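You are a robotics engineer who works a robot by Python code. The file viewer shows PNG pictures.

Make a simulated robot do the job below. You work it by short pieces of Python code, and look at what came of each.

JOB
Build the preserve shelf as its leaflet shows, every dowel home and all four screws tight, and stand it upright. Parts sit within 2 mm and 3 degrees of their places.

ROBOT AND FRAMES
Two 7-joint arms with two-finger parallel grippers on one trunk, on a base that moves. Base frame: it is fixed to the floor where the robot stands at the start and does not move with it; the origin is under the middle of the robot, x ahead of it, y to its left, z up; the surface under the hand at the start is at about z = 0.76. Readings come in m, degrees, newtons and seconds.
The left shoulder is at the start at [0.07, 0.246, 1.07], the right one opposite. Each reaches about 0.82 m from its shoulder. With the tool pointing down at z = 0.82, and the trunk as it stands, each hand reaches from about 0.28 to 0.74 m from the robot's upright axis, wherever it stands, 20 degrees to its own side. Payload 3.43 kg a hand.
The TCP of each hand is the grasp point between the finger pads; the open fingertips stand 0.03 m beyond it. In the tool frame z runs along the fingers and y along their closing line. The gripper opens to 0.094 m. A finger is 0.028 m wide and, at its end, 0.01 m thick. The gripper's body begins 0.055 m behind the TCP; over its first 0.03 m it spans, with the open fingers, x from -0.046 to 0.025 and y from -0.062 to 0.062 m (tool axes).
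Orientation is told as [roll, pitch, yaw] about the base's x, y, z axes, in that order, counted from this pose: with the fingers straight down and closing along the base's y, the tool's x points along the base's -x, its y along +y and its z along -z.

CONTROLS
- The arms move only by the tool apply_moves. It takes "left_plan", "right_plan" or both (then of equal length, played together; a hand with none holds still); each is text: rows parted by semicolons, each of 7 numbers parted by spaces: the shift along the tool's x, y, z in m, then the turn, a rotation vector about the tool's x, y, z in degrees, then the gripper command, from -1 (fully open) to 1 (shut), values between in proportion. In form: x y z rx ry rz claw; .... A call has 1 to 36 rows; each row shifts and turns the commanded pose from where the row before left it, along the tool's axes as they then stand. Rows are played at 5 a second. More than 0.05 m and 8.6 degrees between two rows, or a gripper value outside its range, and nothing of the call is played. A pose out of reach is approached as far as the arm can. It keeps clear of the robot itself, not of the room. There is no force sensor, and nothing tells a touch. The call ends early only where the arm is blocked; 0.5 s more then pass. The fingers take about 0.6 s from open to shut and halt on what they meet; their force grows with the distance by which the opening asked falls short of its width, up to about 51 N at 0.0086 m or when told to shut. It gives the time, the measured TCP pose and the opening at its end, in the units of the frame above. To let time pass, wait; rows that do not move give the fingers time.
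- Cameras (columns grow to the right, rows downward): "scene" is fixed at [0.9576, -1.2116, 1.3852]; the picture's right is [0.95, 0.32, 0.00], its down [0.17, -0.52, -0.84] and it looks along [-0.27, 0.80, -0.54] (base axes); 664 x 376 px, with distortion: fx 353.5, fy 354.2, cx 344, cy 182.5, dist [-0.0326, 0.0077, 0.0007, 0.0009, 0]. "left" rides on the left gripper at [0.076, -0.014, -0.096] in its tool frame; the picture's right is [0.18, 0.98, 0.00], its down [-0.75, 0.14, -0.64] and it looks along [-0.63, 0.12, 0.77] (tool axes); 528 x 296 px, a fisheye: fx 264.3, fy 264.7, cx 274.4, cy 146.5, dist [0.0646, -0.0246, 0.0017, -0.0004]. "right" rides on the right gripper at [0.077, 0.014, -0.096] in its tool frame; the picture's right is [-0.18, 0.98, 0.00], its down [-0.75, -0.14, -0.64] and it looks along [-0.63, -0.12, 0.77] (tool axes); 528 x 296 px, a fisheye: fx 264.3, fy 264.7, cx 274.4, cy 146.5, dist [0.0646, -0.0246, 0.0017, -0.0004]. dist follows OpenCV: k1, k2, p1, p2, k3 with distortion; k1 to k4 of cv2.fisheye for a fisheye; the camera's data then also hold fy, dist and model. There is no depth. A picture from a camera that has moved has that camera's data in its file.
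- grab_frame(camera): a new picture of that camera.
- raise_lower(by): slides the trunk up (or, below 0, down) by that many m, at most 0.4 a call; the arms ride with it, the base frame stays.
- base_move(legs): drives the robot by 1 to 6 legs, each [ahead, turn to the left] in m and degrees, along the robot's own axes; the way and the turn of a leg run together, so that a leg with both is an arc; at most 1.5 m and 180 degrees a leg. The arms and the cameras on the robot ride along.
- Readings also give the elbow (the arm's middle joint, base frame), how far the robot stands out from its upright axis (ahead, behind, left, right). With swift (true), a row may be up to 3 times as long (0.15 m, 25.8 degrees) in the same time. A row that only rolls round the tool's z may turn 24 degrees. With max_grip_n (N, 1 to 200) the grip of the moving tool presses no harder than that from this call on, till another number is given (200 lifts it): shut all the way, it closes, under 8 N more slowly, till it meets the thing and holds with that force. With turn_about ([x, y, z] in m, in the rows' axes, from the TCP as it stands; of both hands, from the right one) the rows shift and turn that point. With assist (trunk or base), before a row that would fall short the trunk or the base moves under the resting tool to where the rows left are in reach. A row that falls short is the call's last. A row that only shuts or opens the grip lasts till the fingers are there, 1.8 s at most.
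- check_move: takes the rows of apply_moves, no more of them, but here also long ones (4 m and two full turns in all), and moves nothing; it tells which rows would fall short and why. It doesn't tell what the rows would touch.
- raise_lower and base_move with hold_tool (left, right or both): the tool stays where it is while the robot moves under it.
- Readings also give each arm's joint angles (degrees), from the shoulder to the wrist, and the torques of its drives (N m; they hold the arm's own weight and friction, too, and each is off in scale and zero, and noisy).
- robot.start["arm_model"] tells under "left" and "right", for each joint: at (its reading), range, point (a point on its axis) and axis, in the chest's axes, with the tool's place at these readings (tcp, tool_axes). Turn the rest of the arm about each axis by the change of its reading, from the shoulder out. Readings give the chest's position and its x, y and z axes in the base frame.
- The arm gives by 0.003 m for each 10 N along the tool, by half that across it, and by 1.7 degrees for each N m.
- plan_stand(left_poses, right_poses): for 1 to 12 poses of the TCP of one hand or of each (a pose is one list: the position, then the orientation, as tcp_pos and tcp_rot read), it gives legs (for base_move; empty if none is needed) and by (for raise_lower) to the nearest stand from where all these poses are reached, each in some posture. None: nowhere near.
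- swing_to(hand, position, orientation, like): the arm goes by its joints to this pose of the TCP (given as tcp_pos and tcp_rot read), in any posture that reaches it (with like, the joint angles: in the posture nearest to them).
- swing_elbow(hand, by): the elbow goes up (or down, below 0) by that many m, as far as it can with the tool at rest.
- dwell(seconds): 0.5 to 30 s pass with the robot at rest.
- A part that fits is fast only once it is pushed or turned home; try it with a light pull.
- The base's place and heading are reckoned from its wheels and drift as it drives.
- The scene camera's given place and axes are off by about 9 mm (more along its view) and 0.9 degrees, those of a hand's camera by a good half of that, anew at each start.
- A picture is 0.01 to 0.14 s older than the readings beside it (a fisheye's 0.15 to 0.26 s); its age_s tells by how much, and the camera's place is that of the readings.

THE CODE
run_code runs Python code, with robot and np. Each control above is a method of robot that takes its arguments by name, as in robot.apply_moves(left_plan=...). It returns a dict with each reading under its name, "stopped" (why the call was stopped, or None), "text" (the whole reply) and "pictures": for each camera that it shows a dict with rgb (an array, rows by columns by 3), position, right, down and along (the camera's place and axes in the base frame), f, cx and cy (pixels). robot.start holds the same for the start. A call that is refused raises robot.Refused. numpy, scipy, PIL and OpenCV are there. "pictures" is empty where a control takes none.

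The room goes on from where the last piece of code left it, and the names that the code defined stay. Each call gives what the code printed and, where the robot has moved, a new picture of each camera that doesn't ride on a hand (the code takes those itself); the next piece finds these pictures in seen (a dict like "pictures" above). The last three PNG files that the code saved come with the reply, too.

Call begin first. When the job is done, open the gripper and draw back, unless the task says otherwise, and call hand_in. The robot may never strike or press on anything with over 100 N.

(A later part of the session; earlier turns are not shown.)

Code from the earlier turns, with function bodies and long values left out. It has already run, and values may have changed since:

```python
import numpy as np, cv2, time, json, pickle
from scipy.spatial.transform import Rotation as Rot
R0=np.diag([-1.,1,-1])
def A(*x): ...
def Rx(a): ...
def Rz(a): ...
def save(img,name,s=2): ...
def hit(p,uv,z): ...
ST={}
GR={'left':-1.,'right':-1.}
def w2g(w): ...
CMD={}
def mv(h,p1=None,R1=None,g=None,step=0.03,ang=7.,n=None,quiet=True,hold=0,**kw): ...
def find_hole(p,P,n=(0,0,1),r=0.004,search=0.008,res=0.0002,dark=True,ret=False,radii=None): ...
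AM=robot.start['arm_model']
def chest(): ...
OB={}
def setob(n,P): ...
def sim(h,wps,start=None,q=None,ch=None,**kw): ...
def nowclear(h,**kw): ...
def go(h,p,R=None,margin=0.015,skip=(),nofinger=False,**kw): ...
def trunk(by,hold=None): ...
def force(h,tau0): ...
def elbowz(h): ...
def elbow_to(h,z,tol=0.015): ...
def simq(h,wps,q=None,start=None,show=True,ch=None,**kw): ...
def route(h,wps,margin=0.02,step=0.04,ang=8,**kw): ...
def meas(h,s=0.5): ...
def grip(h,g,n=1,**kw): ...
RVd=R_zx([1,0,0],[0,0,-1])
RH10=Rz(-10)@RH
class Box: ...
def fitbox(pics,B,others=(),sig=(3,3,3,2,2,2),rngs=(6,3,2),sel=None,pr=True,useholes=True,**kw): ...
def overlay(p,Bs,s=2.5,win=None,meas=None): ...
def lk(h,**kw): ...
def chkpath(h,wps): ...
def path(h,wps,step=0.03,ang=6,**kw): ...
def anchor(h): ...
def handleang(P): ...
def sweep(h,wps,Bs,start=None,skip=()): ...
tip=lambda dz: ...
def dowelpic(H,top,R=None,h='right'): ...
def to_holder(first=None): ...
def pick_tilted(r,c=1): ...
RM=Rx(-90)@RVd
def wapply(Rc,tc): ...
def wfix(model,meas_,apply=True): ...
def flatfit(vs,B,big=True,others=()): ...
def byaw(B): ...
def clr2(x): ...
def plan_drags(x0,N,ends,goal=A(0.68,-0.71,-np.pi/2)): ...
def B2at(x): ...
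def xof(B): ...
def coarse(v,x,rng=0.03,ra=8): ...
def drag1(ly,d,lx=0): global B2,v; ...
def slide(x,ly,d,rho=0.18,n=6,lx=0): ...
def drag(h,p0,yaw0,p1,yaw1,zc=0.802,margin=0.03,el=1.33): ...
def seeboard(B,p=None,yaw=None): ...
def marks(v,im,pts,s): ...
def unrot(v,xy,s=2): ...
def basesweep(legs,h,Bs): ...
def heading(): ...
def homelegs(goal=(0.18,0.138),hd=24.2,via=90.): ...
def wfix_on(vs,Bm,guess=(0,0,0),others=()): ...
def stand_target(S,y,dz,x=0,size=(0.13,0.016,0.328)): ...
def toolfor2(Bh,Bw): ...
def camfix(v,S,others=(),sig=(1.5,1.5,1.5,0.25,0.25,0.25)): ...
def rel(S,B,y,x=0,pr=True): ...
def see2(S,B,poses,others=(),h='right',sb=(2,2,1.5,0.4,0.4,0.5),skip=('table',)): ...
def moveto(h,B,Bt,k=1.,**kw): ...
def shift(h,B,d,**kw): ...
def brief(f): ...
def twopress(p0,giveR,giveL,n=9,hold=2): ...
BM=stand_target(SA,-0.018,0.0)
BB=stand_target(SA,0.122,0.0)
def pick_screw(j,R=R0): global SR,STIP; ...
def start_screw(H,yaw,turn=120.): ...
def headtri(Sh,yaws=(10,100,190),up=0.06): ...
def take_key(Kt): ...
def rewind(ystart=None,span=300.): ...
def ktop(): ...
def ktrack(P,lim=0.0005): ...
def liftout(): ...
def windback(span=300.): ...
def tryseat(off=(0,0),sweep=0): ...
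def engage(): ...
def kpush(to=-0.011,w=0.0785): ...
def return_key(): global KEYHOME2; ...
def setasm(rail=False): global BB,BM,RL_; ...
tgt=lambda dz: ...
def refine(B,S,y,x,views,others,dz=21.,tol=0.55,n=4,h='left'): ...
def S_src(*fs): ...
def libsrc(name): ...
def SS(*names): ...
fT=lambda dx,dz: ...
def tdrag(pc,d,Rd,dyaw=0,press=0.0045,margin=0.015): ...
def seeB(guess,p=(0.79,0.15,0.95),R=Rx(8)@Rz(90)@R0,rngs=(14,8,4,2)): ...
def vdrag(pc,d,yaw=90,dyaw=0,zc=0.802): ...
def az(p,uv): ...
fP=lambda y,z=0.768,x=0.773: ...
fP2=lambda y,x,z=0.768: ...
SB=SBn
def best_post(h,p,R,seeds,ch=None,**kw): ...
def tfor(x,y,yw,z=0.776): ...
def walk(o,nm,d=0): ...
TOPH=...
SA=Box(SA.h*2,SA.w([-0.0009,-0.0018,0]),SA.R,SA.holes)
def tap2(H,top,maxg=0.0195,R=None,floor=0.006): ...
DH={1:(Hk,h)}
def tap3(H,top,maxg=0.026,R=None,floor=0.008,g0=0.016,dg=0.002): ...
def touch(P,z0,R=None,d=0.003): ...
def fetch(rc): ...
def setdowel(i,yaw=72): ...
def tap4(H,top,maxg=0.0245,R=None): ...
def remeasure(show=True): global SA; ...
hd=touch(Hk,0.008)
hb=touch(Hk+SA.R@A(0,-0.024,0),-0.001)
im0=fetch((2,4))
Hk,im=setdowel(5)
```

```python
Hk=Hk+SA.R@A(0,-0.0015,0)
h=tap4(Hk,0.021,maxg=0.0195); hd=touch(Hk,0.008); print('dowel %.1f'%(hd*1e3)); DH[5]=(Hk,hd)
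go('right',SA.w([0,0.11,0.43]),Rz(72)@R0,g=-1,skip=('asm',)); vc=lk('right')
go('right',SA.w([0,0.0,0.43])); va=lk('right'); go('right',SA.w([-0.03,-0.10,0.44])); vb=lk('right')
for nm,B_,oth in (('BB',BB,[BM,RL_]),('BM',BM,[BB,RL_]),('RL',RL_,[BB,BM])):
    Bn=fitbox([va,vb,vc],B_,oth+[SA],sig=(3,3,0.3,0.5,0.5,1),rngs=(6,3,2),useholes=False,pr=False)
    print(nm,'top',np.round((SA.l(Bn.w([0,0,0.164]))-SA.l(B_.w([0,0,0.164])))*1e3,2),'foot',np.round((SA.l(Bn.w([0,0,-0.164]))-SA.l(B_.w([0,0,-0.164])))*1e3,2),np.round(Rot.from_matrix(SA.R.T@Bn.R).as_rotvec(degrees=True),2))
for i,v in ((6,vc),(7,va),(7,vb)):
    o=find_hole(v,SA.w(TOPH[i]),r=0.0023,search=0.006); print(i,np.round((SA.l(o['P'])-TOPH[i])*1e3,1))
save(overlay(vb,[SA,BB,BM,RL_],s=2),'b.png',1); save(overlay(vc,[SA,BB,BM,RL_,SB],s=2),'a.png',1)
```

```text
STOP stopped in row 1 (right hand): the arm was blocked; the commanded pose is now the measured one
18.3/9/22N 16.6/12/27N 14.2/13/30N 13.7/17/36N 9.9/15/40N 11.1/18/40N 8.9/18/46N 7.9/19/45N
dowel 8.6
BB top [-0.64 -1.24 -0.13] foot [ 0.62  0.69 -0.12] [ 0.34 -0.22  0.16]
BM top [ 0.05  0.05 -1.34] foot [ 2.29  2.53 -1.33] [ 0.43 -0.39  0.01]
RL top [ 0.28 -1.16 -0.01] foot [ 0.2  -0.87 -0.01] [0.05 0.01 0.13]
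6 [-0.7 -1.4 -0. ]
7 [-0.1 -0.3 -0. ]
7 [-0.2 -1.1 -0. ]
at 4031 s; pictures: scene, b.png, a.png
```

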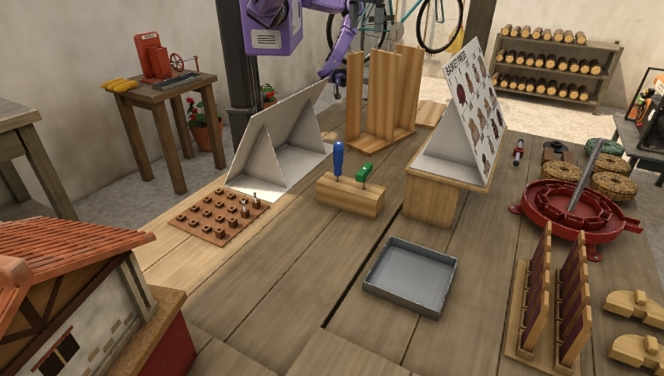

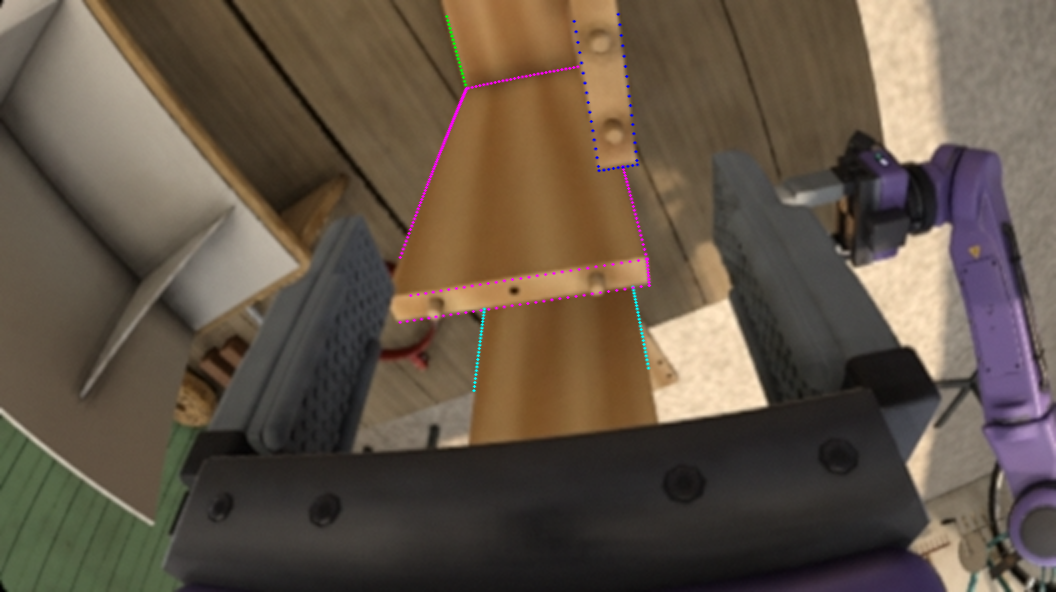

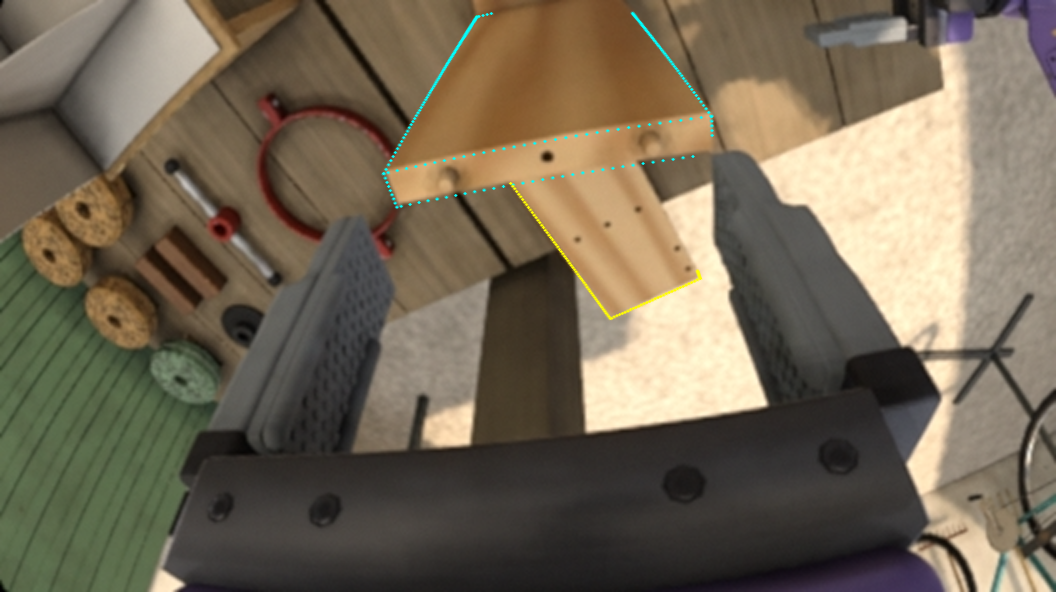

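```python
DH[5]=(Hk,hd)
SA=Box(SA.h*2,SA.w([-0.0002,-0.0009,0]),SA.R,SA.holes); setasm(True)
setob('asm',np.vstack([OB['asm'].data,SA.w(TOPH[:6]+[0,0,0.009])]))
print(AM['left']['range']); print('stand foot',hit(vc,(496,176),0.0) if True else None)
go('right',(0.76,-0.02,1.27),Rz(50)@R0); vv=lk('right')
SBn=fitbox([vc],SB,[SA,BB,BM,RL_],sig=(10,10,0.02,0.005,0.005,4),rngs=(4,2)); print(SBn)
c0,Rc0=chest(); chL=(c0+[0,0,-0.10],Rc0)
gB=SB.w([-0.04,0.092,0]); zt=RH10[:,2]
w1=[((0.56,0.52,0.96),Rz(-10)@RVd),((0.60,0.62,0.95),RH10)]
print(simq('left',w1)); print(chkpath('left',w1))
q=sim('left',w1)[2]
w2=[(gB-zt*0.10,RH10),(gB,RH10),(gB+[0,0,0.015],RH10),(gB+[-0.07,0,0.03],RH10),((0.65,0.60,1.05),RH10)]
GR['left']=w2g(0.06)
print(simq('left',w2,q=q,start=(A(0.60,0.62,0.85),RH10),ch=chL,skip=('sideB','other')))
q=sim('left',w2,q=q,start=(A(0.60,0.62,0.85),RH10),ch=chL,skip=('sideB','other'))[2]
Rend=SA.R@Rz(12.84)@RM
w3=[((0.65,0.58,1.17),RH10),((0.65,0.57,1.17),Rz(-8)@RVd),((0.65,0.55,1.17),Rend),(SA.w([-0.04,-0.05,0.40]),Rend),(SA.w([-0.04,-0.05,0.353]),Rend),(SA.w([-0.04,-0.05,0.353])-Rend[:,2]*0.07,Rend),(SA.w([-0.115,0.03,0.353]),SA.R@RM),(SA.w([-0.035,0.075,0.353]),SA.R@RM),(SA.w([-0.035,0.035,0.353]),SA.R@RM)]
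print(simq('left',w3,q=q,start=(A(0.65,0.60,1.15),RH10),skip=('sideB','other')))
```

```text
[[-66.0, 170.0], [-23.0, 147.0], [-147.0, 147.0], [2.0, 144.0], [-164.0, 164.0], [-164.0, 164.0], [-172.0, 172.0]]
stand foot [-0.4146  2.4571  0.    ]
fit dx [-0.1  -1.11 -0.   -0.   -0.    0.11] sd [0.13 0.19 0.02 0.01 0.01 0.1 ] n 90 holes 5 med 0.13
Box c=[787.5 507.  768. ] mm R=[-0.   -0.    2.95]
[0.56 0.52 0.96] (0.063, 'cam/table', 0, 0.12) 0.0 [107.  35.  11. 114. -88.  91. -44.]  el [0.29 0.64 1.28]
[0.6  0.62 0.95] (0.096, 'cam/table', 0, 0.08) 0.0 [ 105.   32.    6.   94.  -91.   88. -114.]  el [0.3  0.63 1.27]
((0.063, 'cam/table', 0, 0.12), 0, np.float64(30.06046404697335))
every row is in reach
[0.645 0.615 0.768] (0.036, 'body/table', 0, 1.0) 0.0 [  84.   23.   13.   70.  -87.   87. -108.]  el [0.34 0.6  1.08]
[0.743 0.598 0.768] (0.019, 'body/table', 0, 1.0) 0.0001 [ 75.  12.  17.  44. -78.  72. -92.]  el [0.36 0.55 1.03]
[0.743 0.598 0.783] (0.019, 'body/table', 0, 1.0) 0.0 [ 79.  13.  17.  49. -78.  72. -94.]  el [0.37 0.56 1.05]
[0.673 0.598 0.798] (0.019, 'body/table', 0, 0.33) 0.0 [  90.   22.   14.   74.  -83.   82. -108.]  el [0.35 0.6  1.1 ]
[0.65 0.6  1.05] (0.022, 'body/table', 0, 0.09) 0.0 [140.  29.   2. 110. -79.  65. -98.]  el [0.25 0.6  1.31]
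((0.019, 'body/table', 0, 1.0), 0.0001, np.float64(29.610932224201065))
[0.65 0.58 1.17] (0.197, 'finger/post', 0, 0.5) 0.0 [144.  27.   3. 113. -75.  64. -98.]  el [0.25 0.58 1.43]
[0.65 0.57 1.17] (0.193, 'finger/post', 0, 0.58) 0.0 [143.  40.  12. 116. -69.  52. -18.]  el [0.21 0.62 1.39]
[0.65 0.55 1.17] (0.193, 'finger/post', 0, 0.08) 0.0 [134.  54.  28. 119. -55.  43.  51.]  el [0.19 0.66 1.34]
[0.642 0.13  1.168] (0.012, 'finger/asm', 0, 0.94) 0.0 [124. -13.  64. 111. -12.  97.  11.]  el [0.4  0.41 1.37]
[0.642 0.13  1.121] (0.002, 'finger/asm', 0, 1.0) 0.0 [120. -18.  58. 109. -16. 100.  15.]  el [0.41 0.39 1.35]
[0.572 0.137 1.121] (0.005, 'finger/asm', 0, 0.33) 0.0 [127. -20.  60. 122. -17. 114.  14.]  el [0.39 0.37 1.38]
[0.595 0.23  1.121] (0.016, 'finger/asm', 0, 0.5) 0.0 [129.   0.  44. 131. -37.  92.  31.]  el [0.37 0.47 1.4 ]
[0.685 0.248 1.121] (0.022, 'finger/asm', 0, 1.0) 0.0 [123.   2.  42. 114. -36.  75.  40.]  el [0.38 0.49 1.37]
[0.673 0.21  1.121] (0.028, 'finger/asm', 0, 1.0) 0.0 [123.  -3.  46. 115. -32.  79.  36.]  el [0.39 0.46 1.37]
((0.002, 'finger/asm', 0, 1.0), 0, np.float64(2.6957522437866146))
at 4033 s; pictures: scene
```

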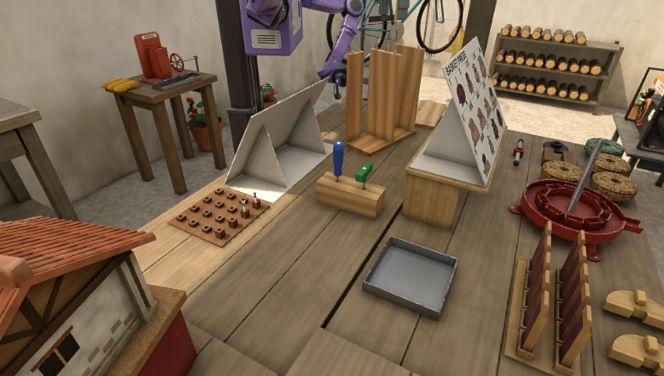

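```python
SB=SBn; setob('sideB',SB.pts())
RH6=Rz(4)@RH10; zt=RH6[:,2]; gB=SB.w([-0.04,0.094,0])
route('left',[((0.56,0.52,0.96),Rz(-10)@RVd,1.22),((0.60,0.62,0.96),RH6)])
print(nowclear('right'),elbowz('right'),elbowz('left'))
trunk(-0.10); print(nowclear('right'),nowclear('left'),CMD['left'][0])
go('left',gB-zt*0.10,RH6,margin=0.012); anchor('left'); pl=lk('left')
SBl=fitbox([pl],SB,[],sig=(4,4,1.5,0.1,0.1,1),rngs=(6,3,2),useholes=False); print(SBl)
save(overlay(pl,[SB,SA,BB,BM,RL_],s=2),'a.png',1); print(ST['left_joint angles'])
```

```text
(np.float64(0.14988856922665397), 'finger/bench') 1.3605614246510775 1.233401336591345
(np.float64(0.10589269427946978), 'finger/asm') (np.float64(0.05824352431949921), 'body/table') [0.5995 0.6194 0.86  ]
fit dx [ 8.47  8.5   1.34 -1.67  0.    9.09] sd [1.77 2.41 0.32 0.21 0.1  1.24] n 97 holes 0 med 0.13
Box c=[796.  515.5 769.4] mm R=[-1.66  0.22 12.04]
[79.3, 35.5, 33.1, 73.7, -92.2, 74.1, -113.2]
at 4045 s; pictures: scene, a.png
```

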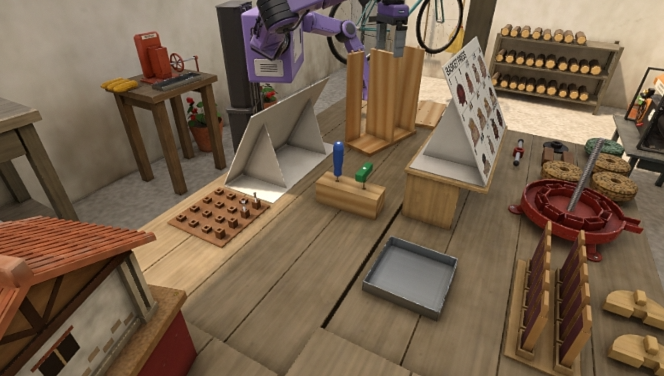

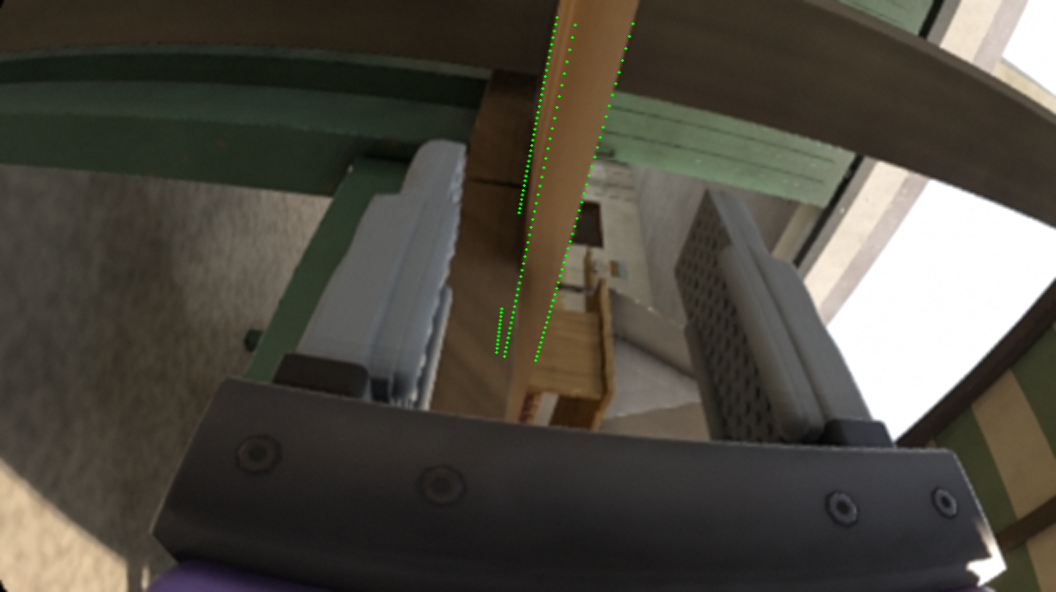

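```python
gB=SB.w([-0.024,0.092,0]); print(simq('left',[(gB-zt*0.1,RH6),(gB,RH6)],skip=('sideB',)))
go('left',gB-zt*0.1,RH6,margin=0.01); go('left',gB,RH6,margin=0.008,skip=('sideB',),step=0.015); pl=lk('left')
save(overlay(pl,[SB],s=2),'a.png',1)
print(grip('left',w2g(0.03),2)); print(grip('left',1,3)); t,Rt=meas('left'); print(np.round((t-CMD['left'][0])*1e3,1),np.round(Rot.from_matrix(Rt@CMD['left'][1].T).as_rotvec(degrees=True),1))
BHB=SB.inv(t,Rt); print(BHB); pl=lk('left',free=False); save(overlay(pl,[SB],s=2),'b.png',1)
```

```text
[0.659 0.608 0.768] (0.024, 'body/table', 0, 1.0) 0.0 [  79.   33.   34.   70.  -91.   73. -111.]  el [0.3  0.62 1.06]
[0.759 0.598 0.768] (0.014, 'body/table', 0, 1.0) 0.0 [ 70.  16.  36.  40. -86.  61. -94.]  el [0.35 0.56 1.01]
((0.014, 'body/table', 0, 1.0), 0, np.float64(38.27558739988604))
0.0302
0.0204
[-0.8  0.2  0.3] [ 0.   0.  -0.1]
Box c=[-87.3  -0.5  38.9] mm R=[-90.1  -80.94   0.07]
at 4051 s; pictures: scene, a.png, b.png
```

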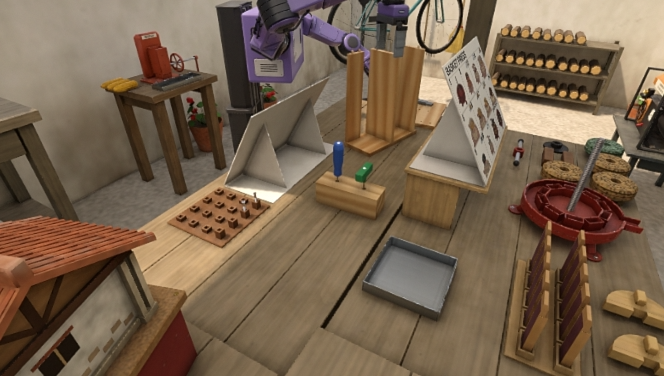

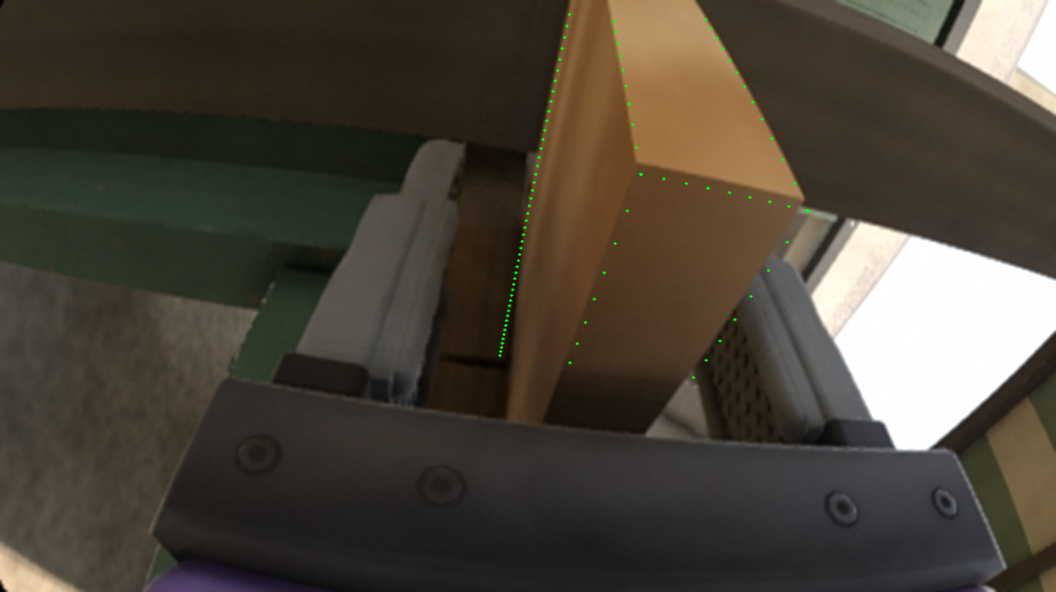

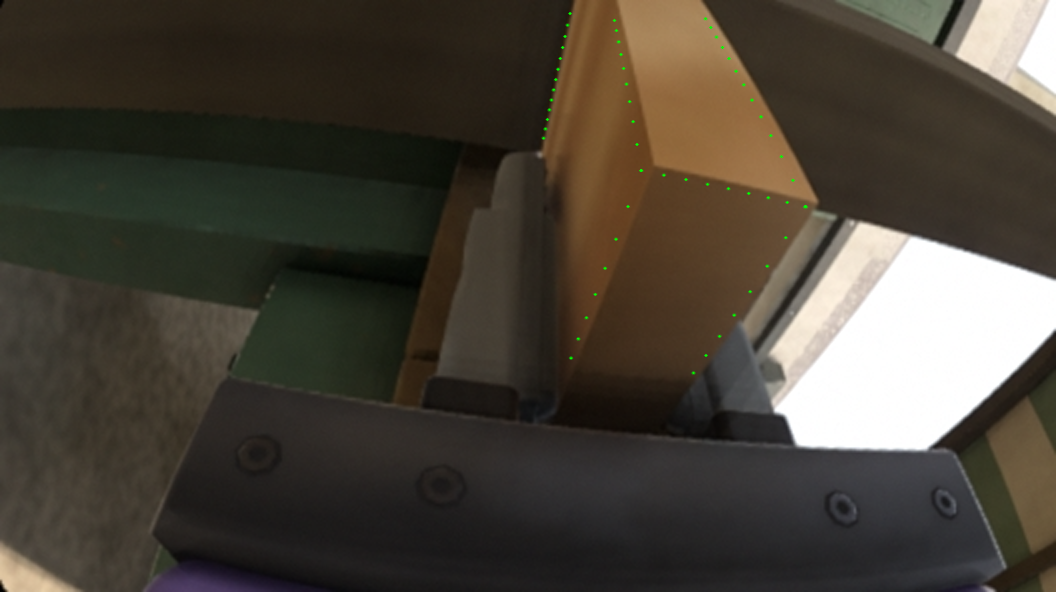

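```python
mv('left',gB+[0,0,0.02],step=0.005); mv('left',gB+[-0.015,0,0.04],step=0.007); t,Rt=meas('left'); print(np.round((t-CMD['left'][0])*1e3,1),np.round(Rot.from_matrix(Rt@CMD['left'][1].T).as_rotvec(degrees=True),1),ST['left_width'])
Bw=BHB.tf(t,Rt); pl=lk('left',free=False); save(overlay(pl,[Bw],s=2),'a.png',1)
go('right',(0.80,0.22,1.19),Rx(15)@Rz(80)@R0); v=lk('right')
Bn=fitbox([v],Bw,[SA,BB,BM,RL_],sig=(2,2,2,3,1,1),rngs=(8,4,2)); print(Bn,Bw); save(overlay(v,[Bn,SA,BB,BM,RL_],s=2),'b.png',1)
```

```text
[0.1 0.9 0.2] [ 0.1 -0.   0. ] 0.0205
fit dx [-0.87  1.24  0.07  0.19  0.2  -0.07] sd [0.32 1.32 1.79 0.31 0.43 0.1 ] n 112 holes 0 med 0.06
Box c=[772.7 508.9 807.6] mm R=[0.25 0.15 2.99] Box c=[773.6 507.7 807.6] mm R=[ 0.05 -0.03  3.06]
at 4058 s; pictures: scene, a.png, b.png
```

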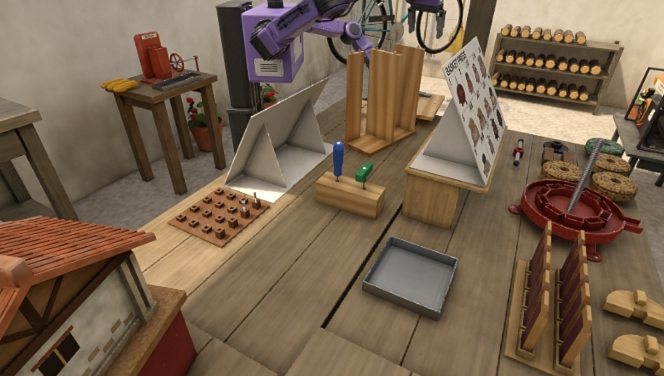

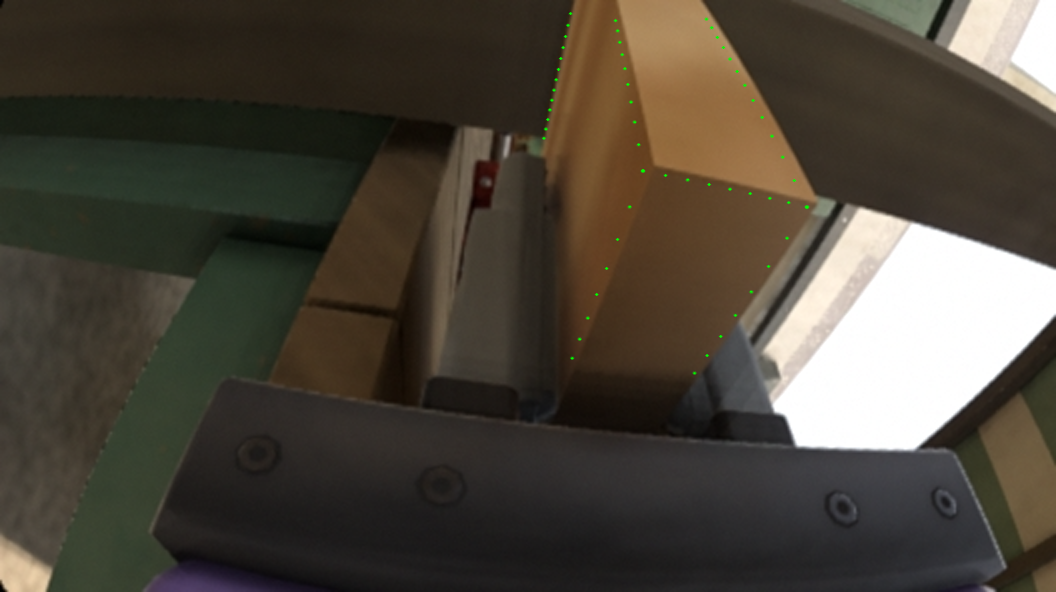

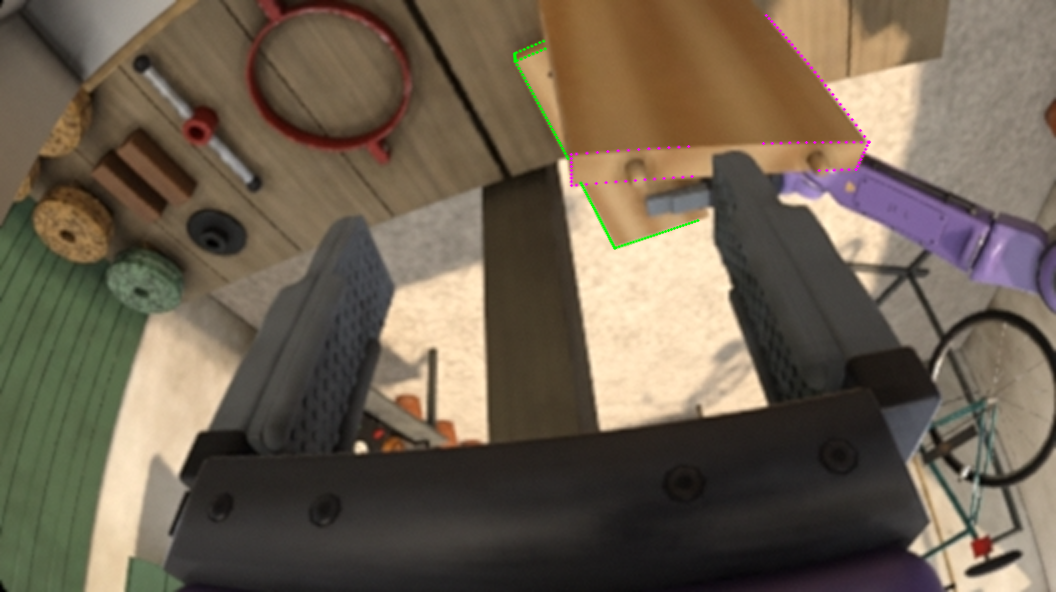

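```python
OB.pop('sideB',None)
go('right',(0.78,-0.10,1.17),Rz(40)@R0)
w=[((0.68,0.61,0.85),RH6),((0.66,0.62,1.05),RH6)]
sweep('left',w,[BHB],skip=('table',)); print(simq('left',w)); path('left',w,step=0.02); elbow_to('left',1.15)
trunk(0.10); print(CMD['left'][0],CMD['right'][0],ST['left_joint angles'])
BT=Box(SB.h*2,SA.w([0,0.04,0.353]),SA.R@Rx(180),SB.holes)
tg,Rg=toolfor2(BHB,BT); print(np.round(SA.l(tg),4),np.round(SA.R.T@Rg,2))
w3=[((0.66,0.61,1.17),Rx(60)@RH6),((0.66,0.60,1.17),Rx(120)@RH6),((0.66,0.58,1.17),Rg),(tg+[0,0.12,0.06],Rg),(tg+[0,0,0.05],Rg)]
sweep('left',w3,[BHB],skip=('table',)); print(simq('left',w3)); print(chkpath('left',w3))
```

```text
held: {'post': 0.058, 'asm': 0.048, 'z': 0.05}
  held: {'post': 0.107, 'asm': 0.059, 'z': 0.1}
[0.68 0.61 0.85] (0.019, 'body/table', 0, 0.25) 0.0 [  93.   39.   33.   83.  -86.   64. -112.]  el [0.29 0.64 1.12]
[0.66 0.62 1.05] (0.062, 'body/table', 0, 0.11) 0.0 [ 130.   55.   27.  107.  -76.   38. -108.]  el [0.18 0.67 1.22]
((0.019, 'body/table', 0, 0.25), 0, np.float64(36.9023916074115))
[0.6604 0.6209 1.1498] [ 0.7802 -0.1     1.2698] [105.4, 68.2, 58.8, 107.0, -73.0, 22.0, -116.6]
[-0.0247 -0.0524  0.3524] [[ 0.16  0.    0.99]
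 [-0.99  0.    0.16]
 [-0.   -1.    0.  ]]
  held: {'asm': 0.072}
  held: {'post': 0.115}
  held: {'post': 0.097}
  held: {'post': 0.06, 'asm': 0.057}
  held: {'asm': 0.05}
[0.66 0.61 1.17] (0.187, 'finger/post', 0, 0.12) 0.0001 [ 141.   48.   18.  111.  -60.   36. -171.]  el [0.19 0.64 1.37]
[0.66 0.6  1.17] (0.187, 'finger/post', 0, 0.12) 0.0475 [ 144.  -22.  -23.  111.  -60.   70. -171.]  el [0.35 0.38 1.44]
[0.66 0.58 1.17] (0.187, 'finger/post', 0, 0.12) 0.184 [ 146.  -22.  -35.  101.  -82.   62. -171.]  el [0.34 0.38 1.45]
[0.655 0.243 1.18 ] (0.055, 'finger/asm', 0, 0.86) 0.0748 [ 142.   -4.   46.  123. -150.  -80.  -94.]  el [0.34 0.43 1.44]
[0.655 0.123 1.17 ] (0.018, 'body/asm', 0, 1.0) 0.0 [ 138.  -20.   58.  110. -133.  -85. -101.]  el [0.36 0.36 1.42]
((0.018, 'body/asm', 0, 1.0), 0.184, np.float64(1.0))
left hand would fall short: row 2, 3, 4, 5 (row 2: the arm would meet the robot's body; short by 0.004 m and 23.0 degrees; another posture of the arm reaches the last pose; with assist the robot looks for a place from which the rows are in reach)
at 4069 s; pictures: scene
```

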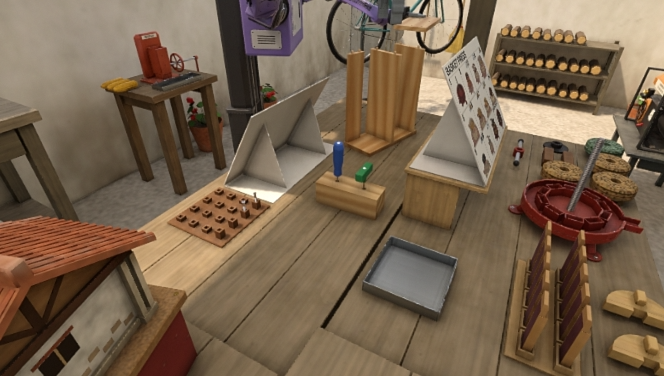

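```python
elbow_to('left',1.33); print(ST['left_joint angles'])
w3=[((0.66,0.60,1.17),Rx(-60)@RH6),((0.66,0.57,1.17),Rx(-120)@RH6),((0.66,0.54,1.17),Rg),(tg+[0,0.25,0.05],Rg)]
sweep('left',w3,[BHB],skip=('table',)); b=simq('left',w3); print(b); t_=chkpath('left',w3); print(t_)
if b[1]<1e-3 and b[2]>8 and t_.startswith('every'):
    path('left',w3,step=0.02,ang=5); print(ST['left_joint angles'],ST['left_width'],elbowz('left'))
    t,Rt=meas('left'); pl=lk('left',free=False); save(overlay(pl,[BHB.tf(t,Rt),SA,BB,BM,RL_],s=2),'a.png',1)
```

```text
[131.2, 53.7, 24.2, 107.0, -76.1, 40.0, -106.7]
  held: {'asm': 0.09}
  held: {'post': 0.115}
  held: {'post': 0.084}
  held: {'post': 0.061, 'asm': 0.051}
[0.66 0.6  1.17] (0.187, 'finger/post', 0, 0.12) 0.0 [126.  58.  34. 111. -67.  43. -63.]  el [0.18 0.67 1.31]
[0.66 0.57 1.17] (0.187, 'finger/post', 0, 0.12) 0.0 [118.  59.  45. 117. -51.  49. -26.]  el [0.19 0.68 1.29]
[0.66 0.54 1.17] (0.187, 'finger/post', 0, 0.12) 0.0 [105.  65.  62. 116. -48.  26.  37.]  el [0.17 0.68 1.26]
[0.655 0.373 1.17 ] (0.074, 'finger/asm', 0, 1.0) 0.0 [109.  42.  60. 127. -34.  60.  12.]  el [0.27 0.65 1.29]
((0.074, 'finger/asm', 0, 1.0), 0, np.float64(16.922305956297038))
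every row is in reach
[109.1, 42.7, 59.8, 127.4, -33.9, 59.8, 12.5] 0.0205 1.2936514122736058
at 4082 s; pictures: scene, a.png
```

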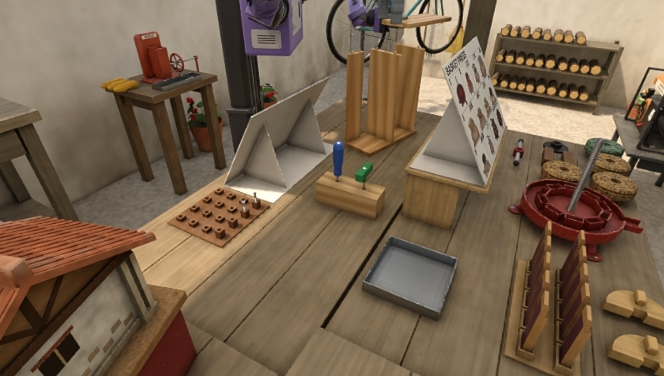

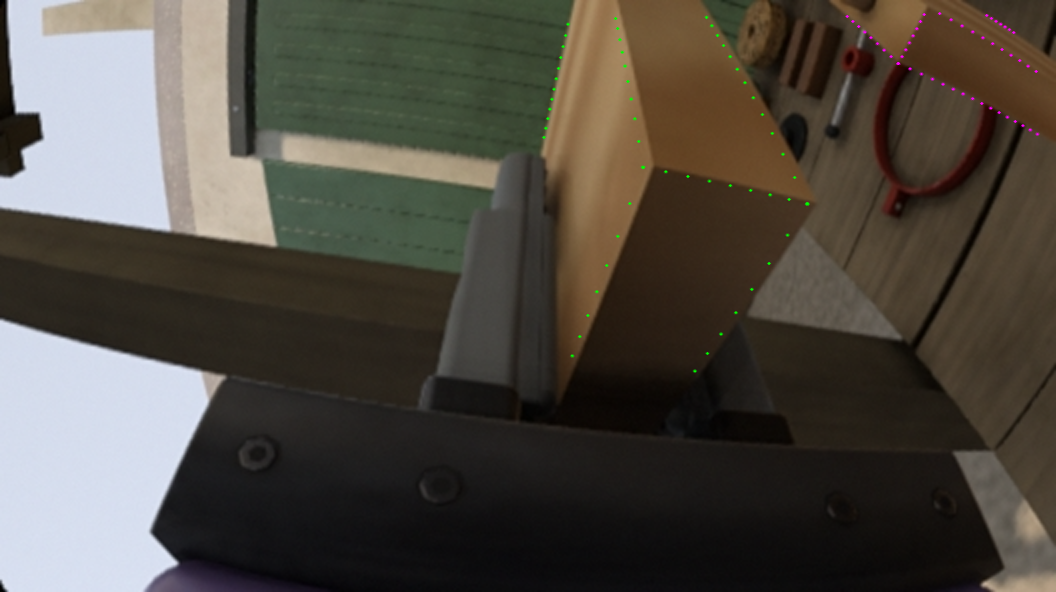

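```python
SS('edgemeas','edgepts','stamp','handboxes')
tg=tg+SA.R@A(0,0.001,0)
w=[(tg+[0,0.10,0.05],Rg,1.25),(tg+[0,0,0.05],Rg,1.25)]
print(simq('left',w)); sweep('left',w,[BHB],skip=('table',))
for tl,l in [(45,(0.0,-0.24,0.31)),(40,(0.02,-0.22,0.33)),(30,(0.03,-0.22,0.33))]:
    print(simq('right',[((0.76,-0.10,1.18),SA.R@Rx(10)@Rz(90)@R0),(SA.w(l),SA.R@Rx(tl)@Rz(90)@R0)]))
```

```text
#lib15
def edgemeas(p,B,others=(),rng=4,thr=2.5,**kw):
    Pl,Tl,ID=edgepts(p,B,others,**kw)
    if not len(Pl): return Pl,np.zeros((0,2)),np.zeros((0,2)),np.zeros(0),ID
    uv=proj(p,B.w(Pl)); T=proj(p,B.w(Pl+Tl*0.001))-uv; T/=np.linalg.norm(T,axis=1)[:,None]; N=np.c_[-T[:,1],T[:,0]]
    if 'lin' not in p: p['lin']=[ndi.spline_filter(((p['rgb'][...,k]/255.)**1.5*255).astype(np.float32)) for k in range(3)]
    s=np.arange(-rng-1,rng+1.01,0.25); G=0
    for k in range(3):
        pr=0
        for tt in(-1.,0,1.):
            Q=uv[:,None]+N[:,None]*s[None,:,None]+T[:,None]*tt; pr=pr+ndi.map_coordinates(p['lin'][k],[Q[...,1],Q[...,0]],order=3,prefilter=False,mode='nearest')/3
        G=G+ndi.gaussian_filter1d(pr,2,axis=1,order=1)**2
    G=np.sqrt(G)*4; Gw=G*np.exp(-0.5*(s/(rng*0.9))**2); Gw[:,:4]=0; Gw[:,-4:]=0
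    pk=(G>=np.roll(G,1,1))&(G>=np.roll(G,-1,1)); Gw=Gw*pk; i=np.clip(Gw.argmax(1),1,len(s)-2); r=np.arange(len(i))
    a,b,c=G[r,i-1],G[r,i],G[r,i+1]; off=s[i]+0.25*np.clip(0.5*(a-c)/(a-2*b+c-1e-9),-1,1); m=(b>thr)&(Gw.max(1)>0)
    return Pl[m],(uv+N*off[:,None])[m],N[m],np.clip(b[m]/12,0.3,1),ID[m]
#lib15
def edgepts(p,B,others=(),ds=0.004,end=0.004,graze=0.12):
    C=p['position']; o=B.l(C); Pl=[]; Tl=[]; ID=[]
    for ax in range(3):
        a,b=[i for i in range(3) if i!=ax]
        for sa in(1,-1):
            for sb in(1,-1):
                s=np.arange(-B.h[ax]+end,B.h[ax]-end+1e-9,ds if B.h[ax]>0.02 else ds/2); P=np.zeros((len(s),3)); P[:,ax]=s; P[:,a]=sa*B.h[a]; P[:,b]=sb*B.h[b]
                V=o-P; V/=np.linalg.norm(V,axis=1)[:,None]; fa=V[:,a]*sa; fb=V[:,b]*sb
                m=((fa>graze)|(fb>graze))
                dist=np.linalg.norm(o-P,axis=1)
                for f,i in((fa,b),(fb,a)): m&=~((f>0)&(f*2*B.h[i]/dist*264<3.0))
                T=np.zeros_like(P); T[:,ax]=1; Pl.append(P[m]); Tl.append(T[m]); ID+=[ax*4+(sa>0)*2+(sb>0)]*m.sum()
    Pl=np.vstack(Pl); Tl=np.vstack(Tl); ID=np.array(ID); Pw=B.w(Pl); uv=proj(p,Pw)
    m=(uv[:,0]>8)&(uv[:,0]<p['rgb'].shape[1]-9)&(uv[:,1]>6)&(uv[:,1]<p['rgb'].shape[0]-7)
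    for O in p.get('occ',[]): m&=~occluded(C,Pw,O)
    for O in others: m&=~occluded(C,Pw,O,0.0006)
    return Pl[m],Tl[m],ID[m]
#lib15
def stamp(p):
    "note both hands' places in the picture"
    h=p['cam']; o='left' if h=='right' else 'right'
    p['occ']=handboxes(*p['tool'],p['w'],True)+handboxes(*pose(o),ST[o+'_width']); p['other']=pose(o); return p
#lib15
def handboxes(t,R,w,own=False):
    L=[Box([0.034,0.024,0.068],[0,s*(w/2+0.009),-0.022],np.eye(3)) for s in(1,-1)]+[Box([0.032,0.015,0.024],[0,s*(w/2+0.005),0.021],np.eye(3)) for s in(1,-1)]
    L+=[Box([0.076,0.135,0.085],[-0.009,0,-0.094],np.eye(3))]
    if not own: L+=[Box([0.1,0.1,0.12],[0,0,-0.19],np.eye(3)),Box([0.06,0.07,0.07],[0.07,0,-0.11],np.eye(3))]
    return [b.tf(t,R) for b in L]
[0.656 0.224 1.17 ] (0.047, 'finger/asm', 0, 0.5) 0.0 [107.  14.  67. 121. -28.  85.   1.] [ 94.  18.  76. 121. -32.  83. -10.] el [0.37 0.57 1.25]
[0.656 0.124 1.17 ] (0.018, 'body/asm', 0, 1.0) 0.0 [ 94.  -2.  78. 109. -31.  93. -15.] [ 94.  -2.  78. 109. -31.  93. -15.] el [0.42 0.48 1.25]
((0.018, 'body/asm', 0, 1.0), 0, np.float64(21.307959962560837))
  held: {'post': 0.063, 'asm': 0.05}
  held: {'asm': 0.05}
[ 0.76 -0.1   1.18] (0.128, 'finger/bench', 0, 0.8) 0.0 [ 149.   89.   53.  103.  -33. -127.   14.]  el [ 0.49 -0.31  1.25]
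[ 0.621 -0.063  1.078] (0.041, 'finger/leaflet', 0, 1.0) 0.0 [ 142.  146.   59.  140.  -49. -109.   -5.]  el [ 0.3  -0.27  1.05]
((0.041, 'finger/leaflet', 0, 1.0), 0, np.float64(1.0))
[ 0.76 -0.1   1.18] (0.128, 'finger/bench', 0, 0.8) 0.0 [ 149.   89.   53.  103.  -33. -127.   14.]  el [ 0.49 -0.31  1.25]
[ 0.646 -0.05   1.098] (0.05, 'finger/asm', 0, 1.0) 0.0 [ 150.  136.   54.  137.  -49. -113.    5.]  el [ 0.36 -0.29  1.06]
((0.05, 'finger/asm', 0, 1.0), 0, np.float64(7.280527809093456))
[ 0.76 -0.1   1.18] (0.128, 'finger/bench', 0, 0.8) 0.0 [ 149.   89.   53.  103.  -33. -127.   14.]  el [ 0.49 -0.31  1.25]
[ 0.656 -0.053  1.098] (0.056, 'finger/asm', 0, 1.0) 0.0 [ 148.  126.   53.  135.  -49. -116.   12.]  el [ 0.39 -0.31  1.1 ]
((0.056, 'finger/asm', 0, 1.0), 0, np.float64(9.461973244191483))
at 4082 s; pictures: none, as the robot has not moved
```

```python
def VR(yl,tilt=0): return SA.R@Rz(yl-90)@Rx(tilt)@Rz(90)@R0
route('left',[(tg+[0,0.10,0.05],Rg,1.25),(tg+[0,0,0.05],Rg,1.25)],margin=0.01,step=0.02)
t,Rt=meas('left'); Bw=BHB.tf(t,Rt); setob('B',Bw.pts())
VA=(SA.w([0.11,-0.17,0.35]),VR(125,15)); VB=(SA.w([0.13,0.03,0.44]),VR(165,0)); VC=(SA.w([0.02,-0.12,0.47]),VR(95,0))
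print(simq('right',[(VA[0]+[0,0,0.1],VA[1],1.3),VA,(VA[0]+[0,0,0.1],VA[1]),VB,VC]))
route('right',[(VA[0]+[0,0,0.1],VA[1],1.3),VA]); v=lk('right'); pl=lk('left')
save(overlay(v,[Bw,SA,BB,BM,RL_],s=2),'a.png',1); save(overlay(pl,[Bw,SA,BB,BM,RL_],s=2),'b.png',1)
```

```text
[ 0.747 -0.03   1.218] (0.074, 'finger/B', 0, 1.0) 0.0 [ 140.   78.   61.   99.  -20. -125.  -15.] [ 145.   77.   55.   99.  -20. -123.  -17.] el [ 0.51 -0.28  1.3 ]
[ 0.747 -0.03   1.118] (0.048, 'body/B', 0, 1.0) 0.0 [ 136.   83.   52.  106.  -36. -107.  -27.]  el [ 0.51 -0.29  1.27]
[ 0.747 -0.03   1.218] (0.054, 'body/B', 0, 0.2) 0.0 [ 144.   77.   55.   99.  -20. -123.  -17.]  el [ 0.51 -0.28  1.3 ]
[0.828 0.154 1.208] (0.011, 'finger/B', 0, 0.44) 0.0 [ 121.   35.   65.   67.  -26. -116.  -56.]  el [ 0.6  -0.09  1.36]
[0.677 0.045 1.238] (0.006, 'finger/B', 0, 0.22) 0.0 [ 161.   59.   40.  112.  -18. -116.   25.]  el [ 0.51 -0.24  1.39]
((0.006, 'finger/B', 0, 0.22), 0, np.float64(8.741379963541391))
at 4092 s; pictures: scene, a.png, b.png
```

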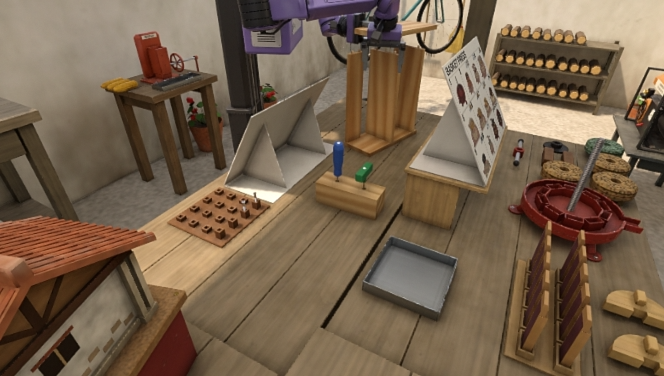

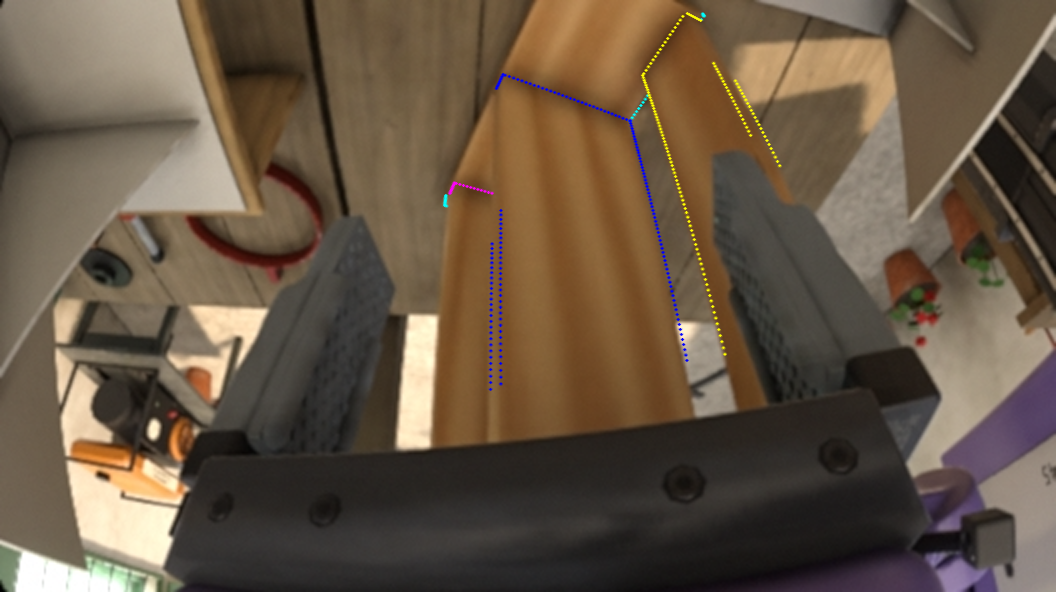

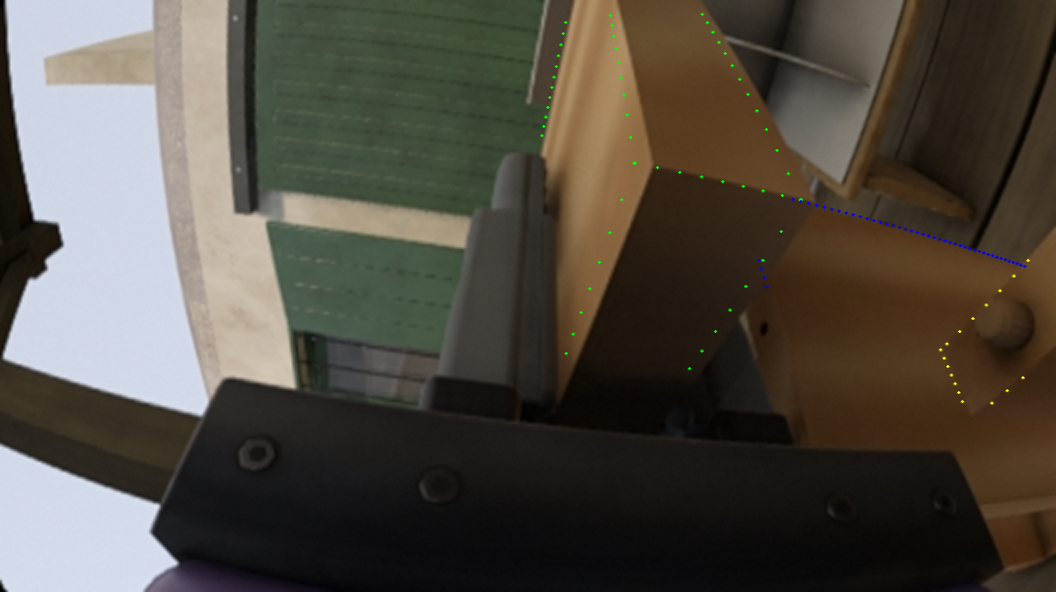

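```python
go('right',VA[0]+[0,0,0.11],VR(120,20),skip=('B',))
go('left',tg+[0,0,0.02],Rg,margin=0.001,step=0.01,skip=('B',)); pl=lk('left'); t,Rt=pl['tool']; Bw=BHB.tf(t,Rt); v=lk('right')
save(overlay(pl,[Bw,SA,BB,BM,RL_],s=2),'b.png',1)
Bn=fitbox([v],Bw,[SA,BB,BM,RL_],sig=(2,2,1.5,0.5,0.5,0.5),rngs=(6,3,2),useholes=False); print(Bn,'\n',Bw); save(overlay(v,[Bn,SA,BB,BM,RL_],s=2),'a.png',1)
print(np.round(SA.l(Bn.c),4),np.round(Rot.from_matrix(SA.R.T@Bn.R@Rx(180)).as_rotvec(degrees=True),2))
```

```text
fit dx [-1.07  0.28 -0.73  0.06  0.36  0.11] sd [0.55 0.88 0.74 0.29 0.32 0.21] n 105 holes 0 med 0.07
Box c=[ 705.9  204.5 1140.4] mm R=[-179.9     0.38  -17.73] 
 Box c=[ 706.9  204.2 1141.1] mm R=[-179.85    0.02  -17.84]
[-0.0017  0.0403  0.3724] [0.1  0.38 0.23]
at 4096 s; pictures: scene, b.png, a.png
```

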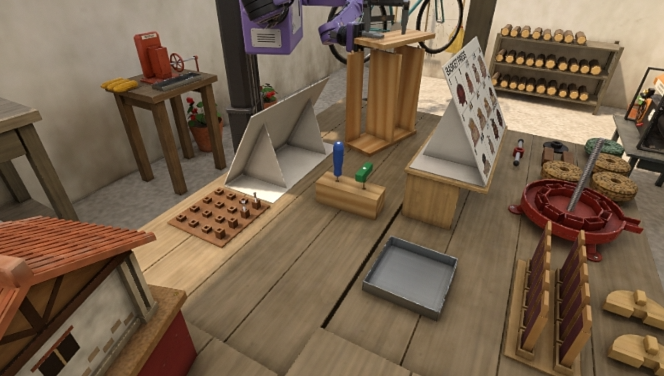

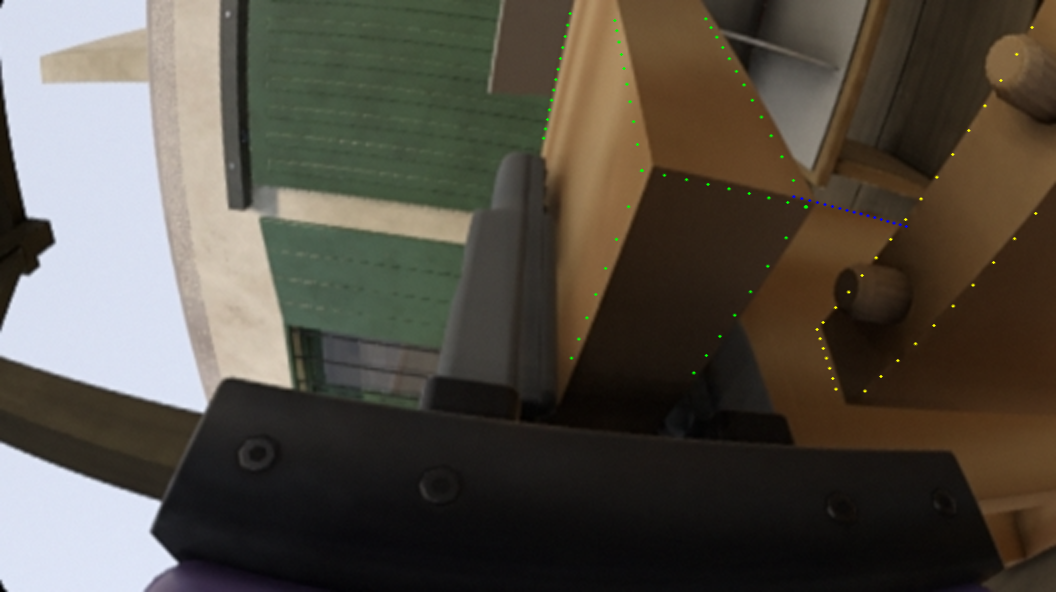

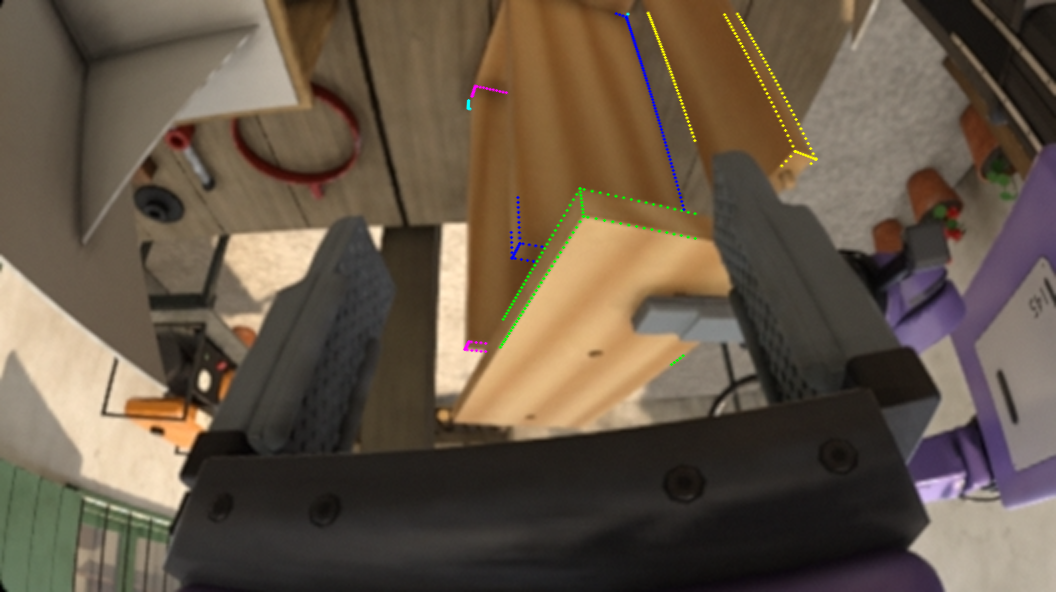

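```python
dz=0.353-0.3724+0.02; print(dz)
mv('left',tg+[0,0,0.004],step=0.004); t,Rt=meas('left'); print(np.round((t-CMD['left'][0])*1e3,1)); tau=A(ST['left_joint torques'])
for z in (0.001,-0.001):
    mv('left',tg+[0,0,z],step=0.0015); t,Rt=meas('left'); print(z,np.round((t-CMD['left'][0])*1e3,1),np.round(force('left',tau),1))
pl=lk('left',free=False); save(overlay(pl,[BHB.tf(t,Rt),SA,BB,BM,RL_],s=2),'b.png',1)
v=lk('right'); save(overlay(v,[BHB.tf(t,Rt),SA,BB,BM,RL_],s=2),'a.png',1)
```

```text
0.0005999999999999721
[-0.4  0.5  0.4]
0.001 [ 0.9 -0.1 -0.1] [-0.1  0.5  0.2]
-0.001 [ 0.5 -0.2  1.2] [-2.1  1.4  3.6]
at 4102 s; pictures: scene, b.png, a.png
```

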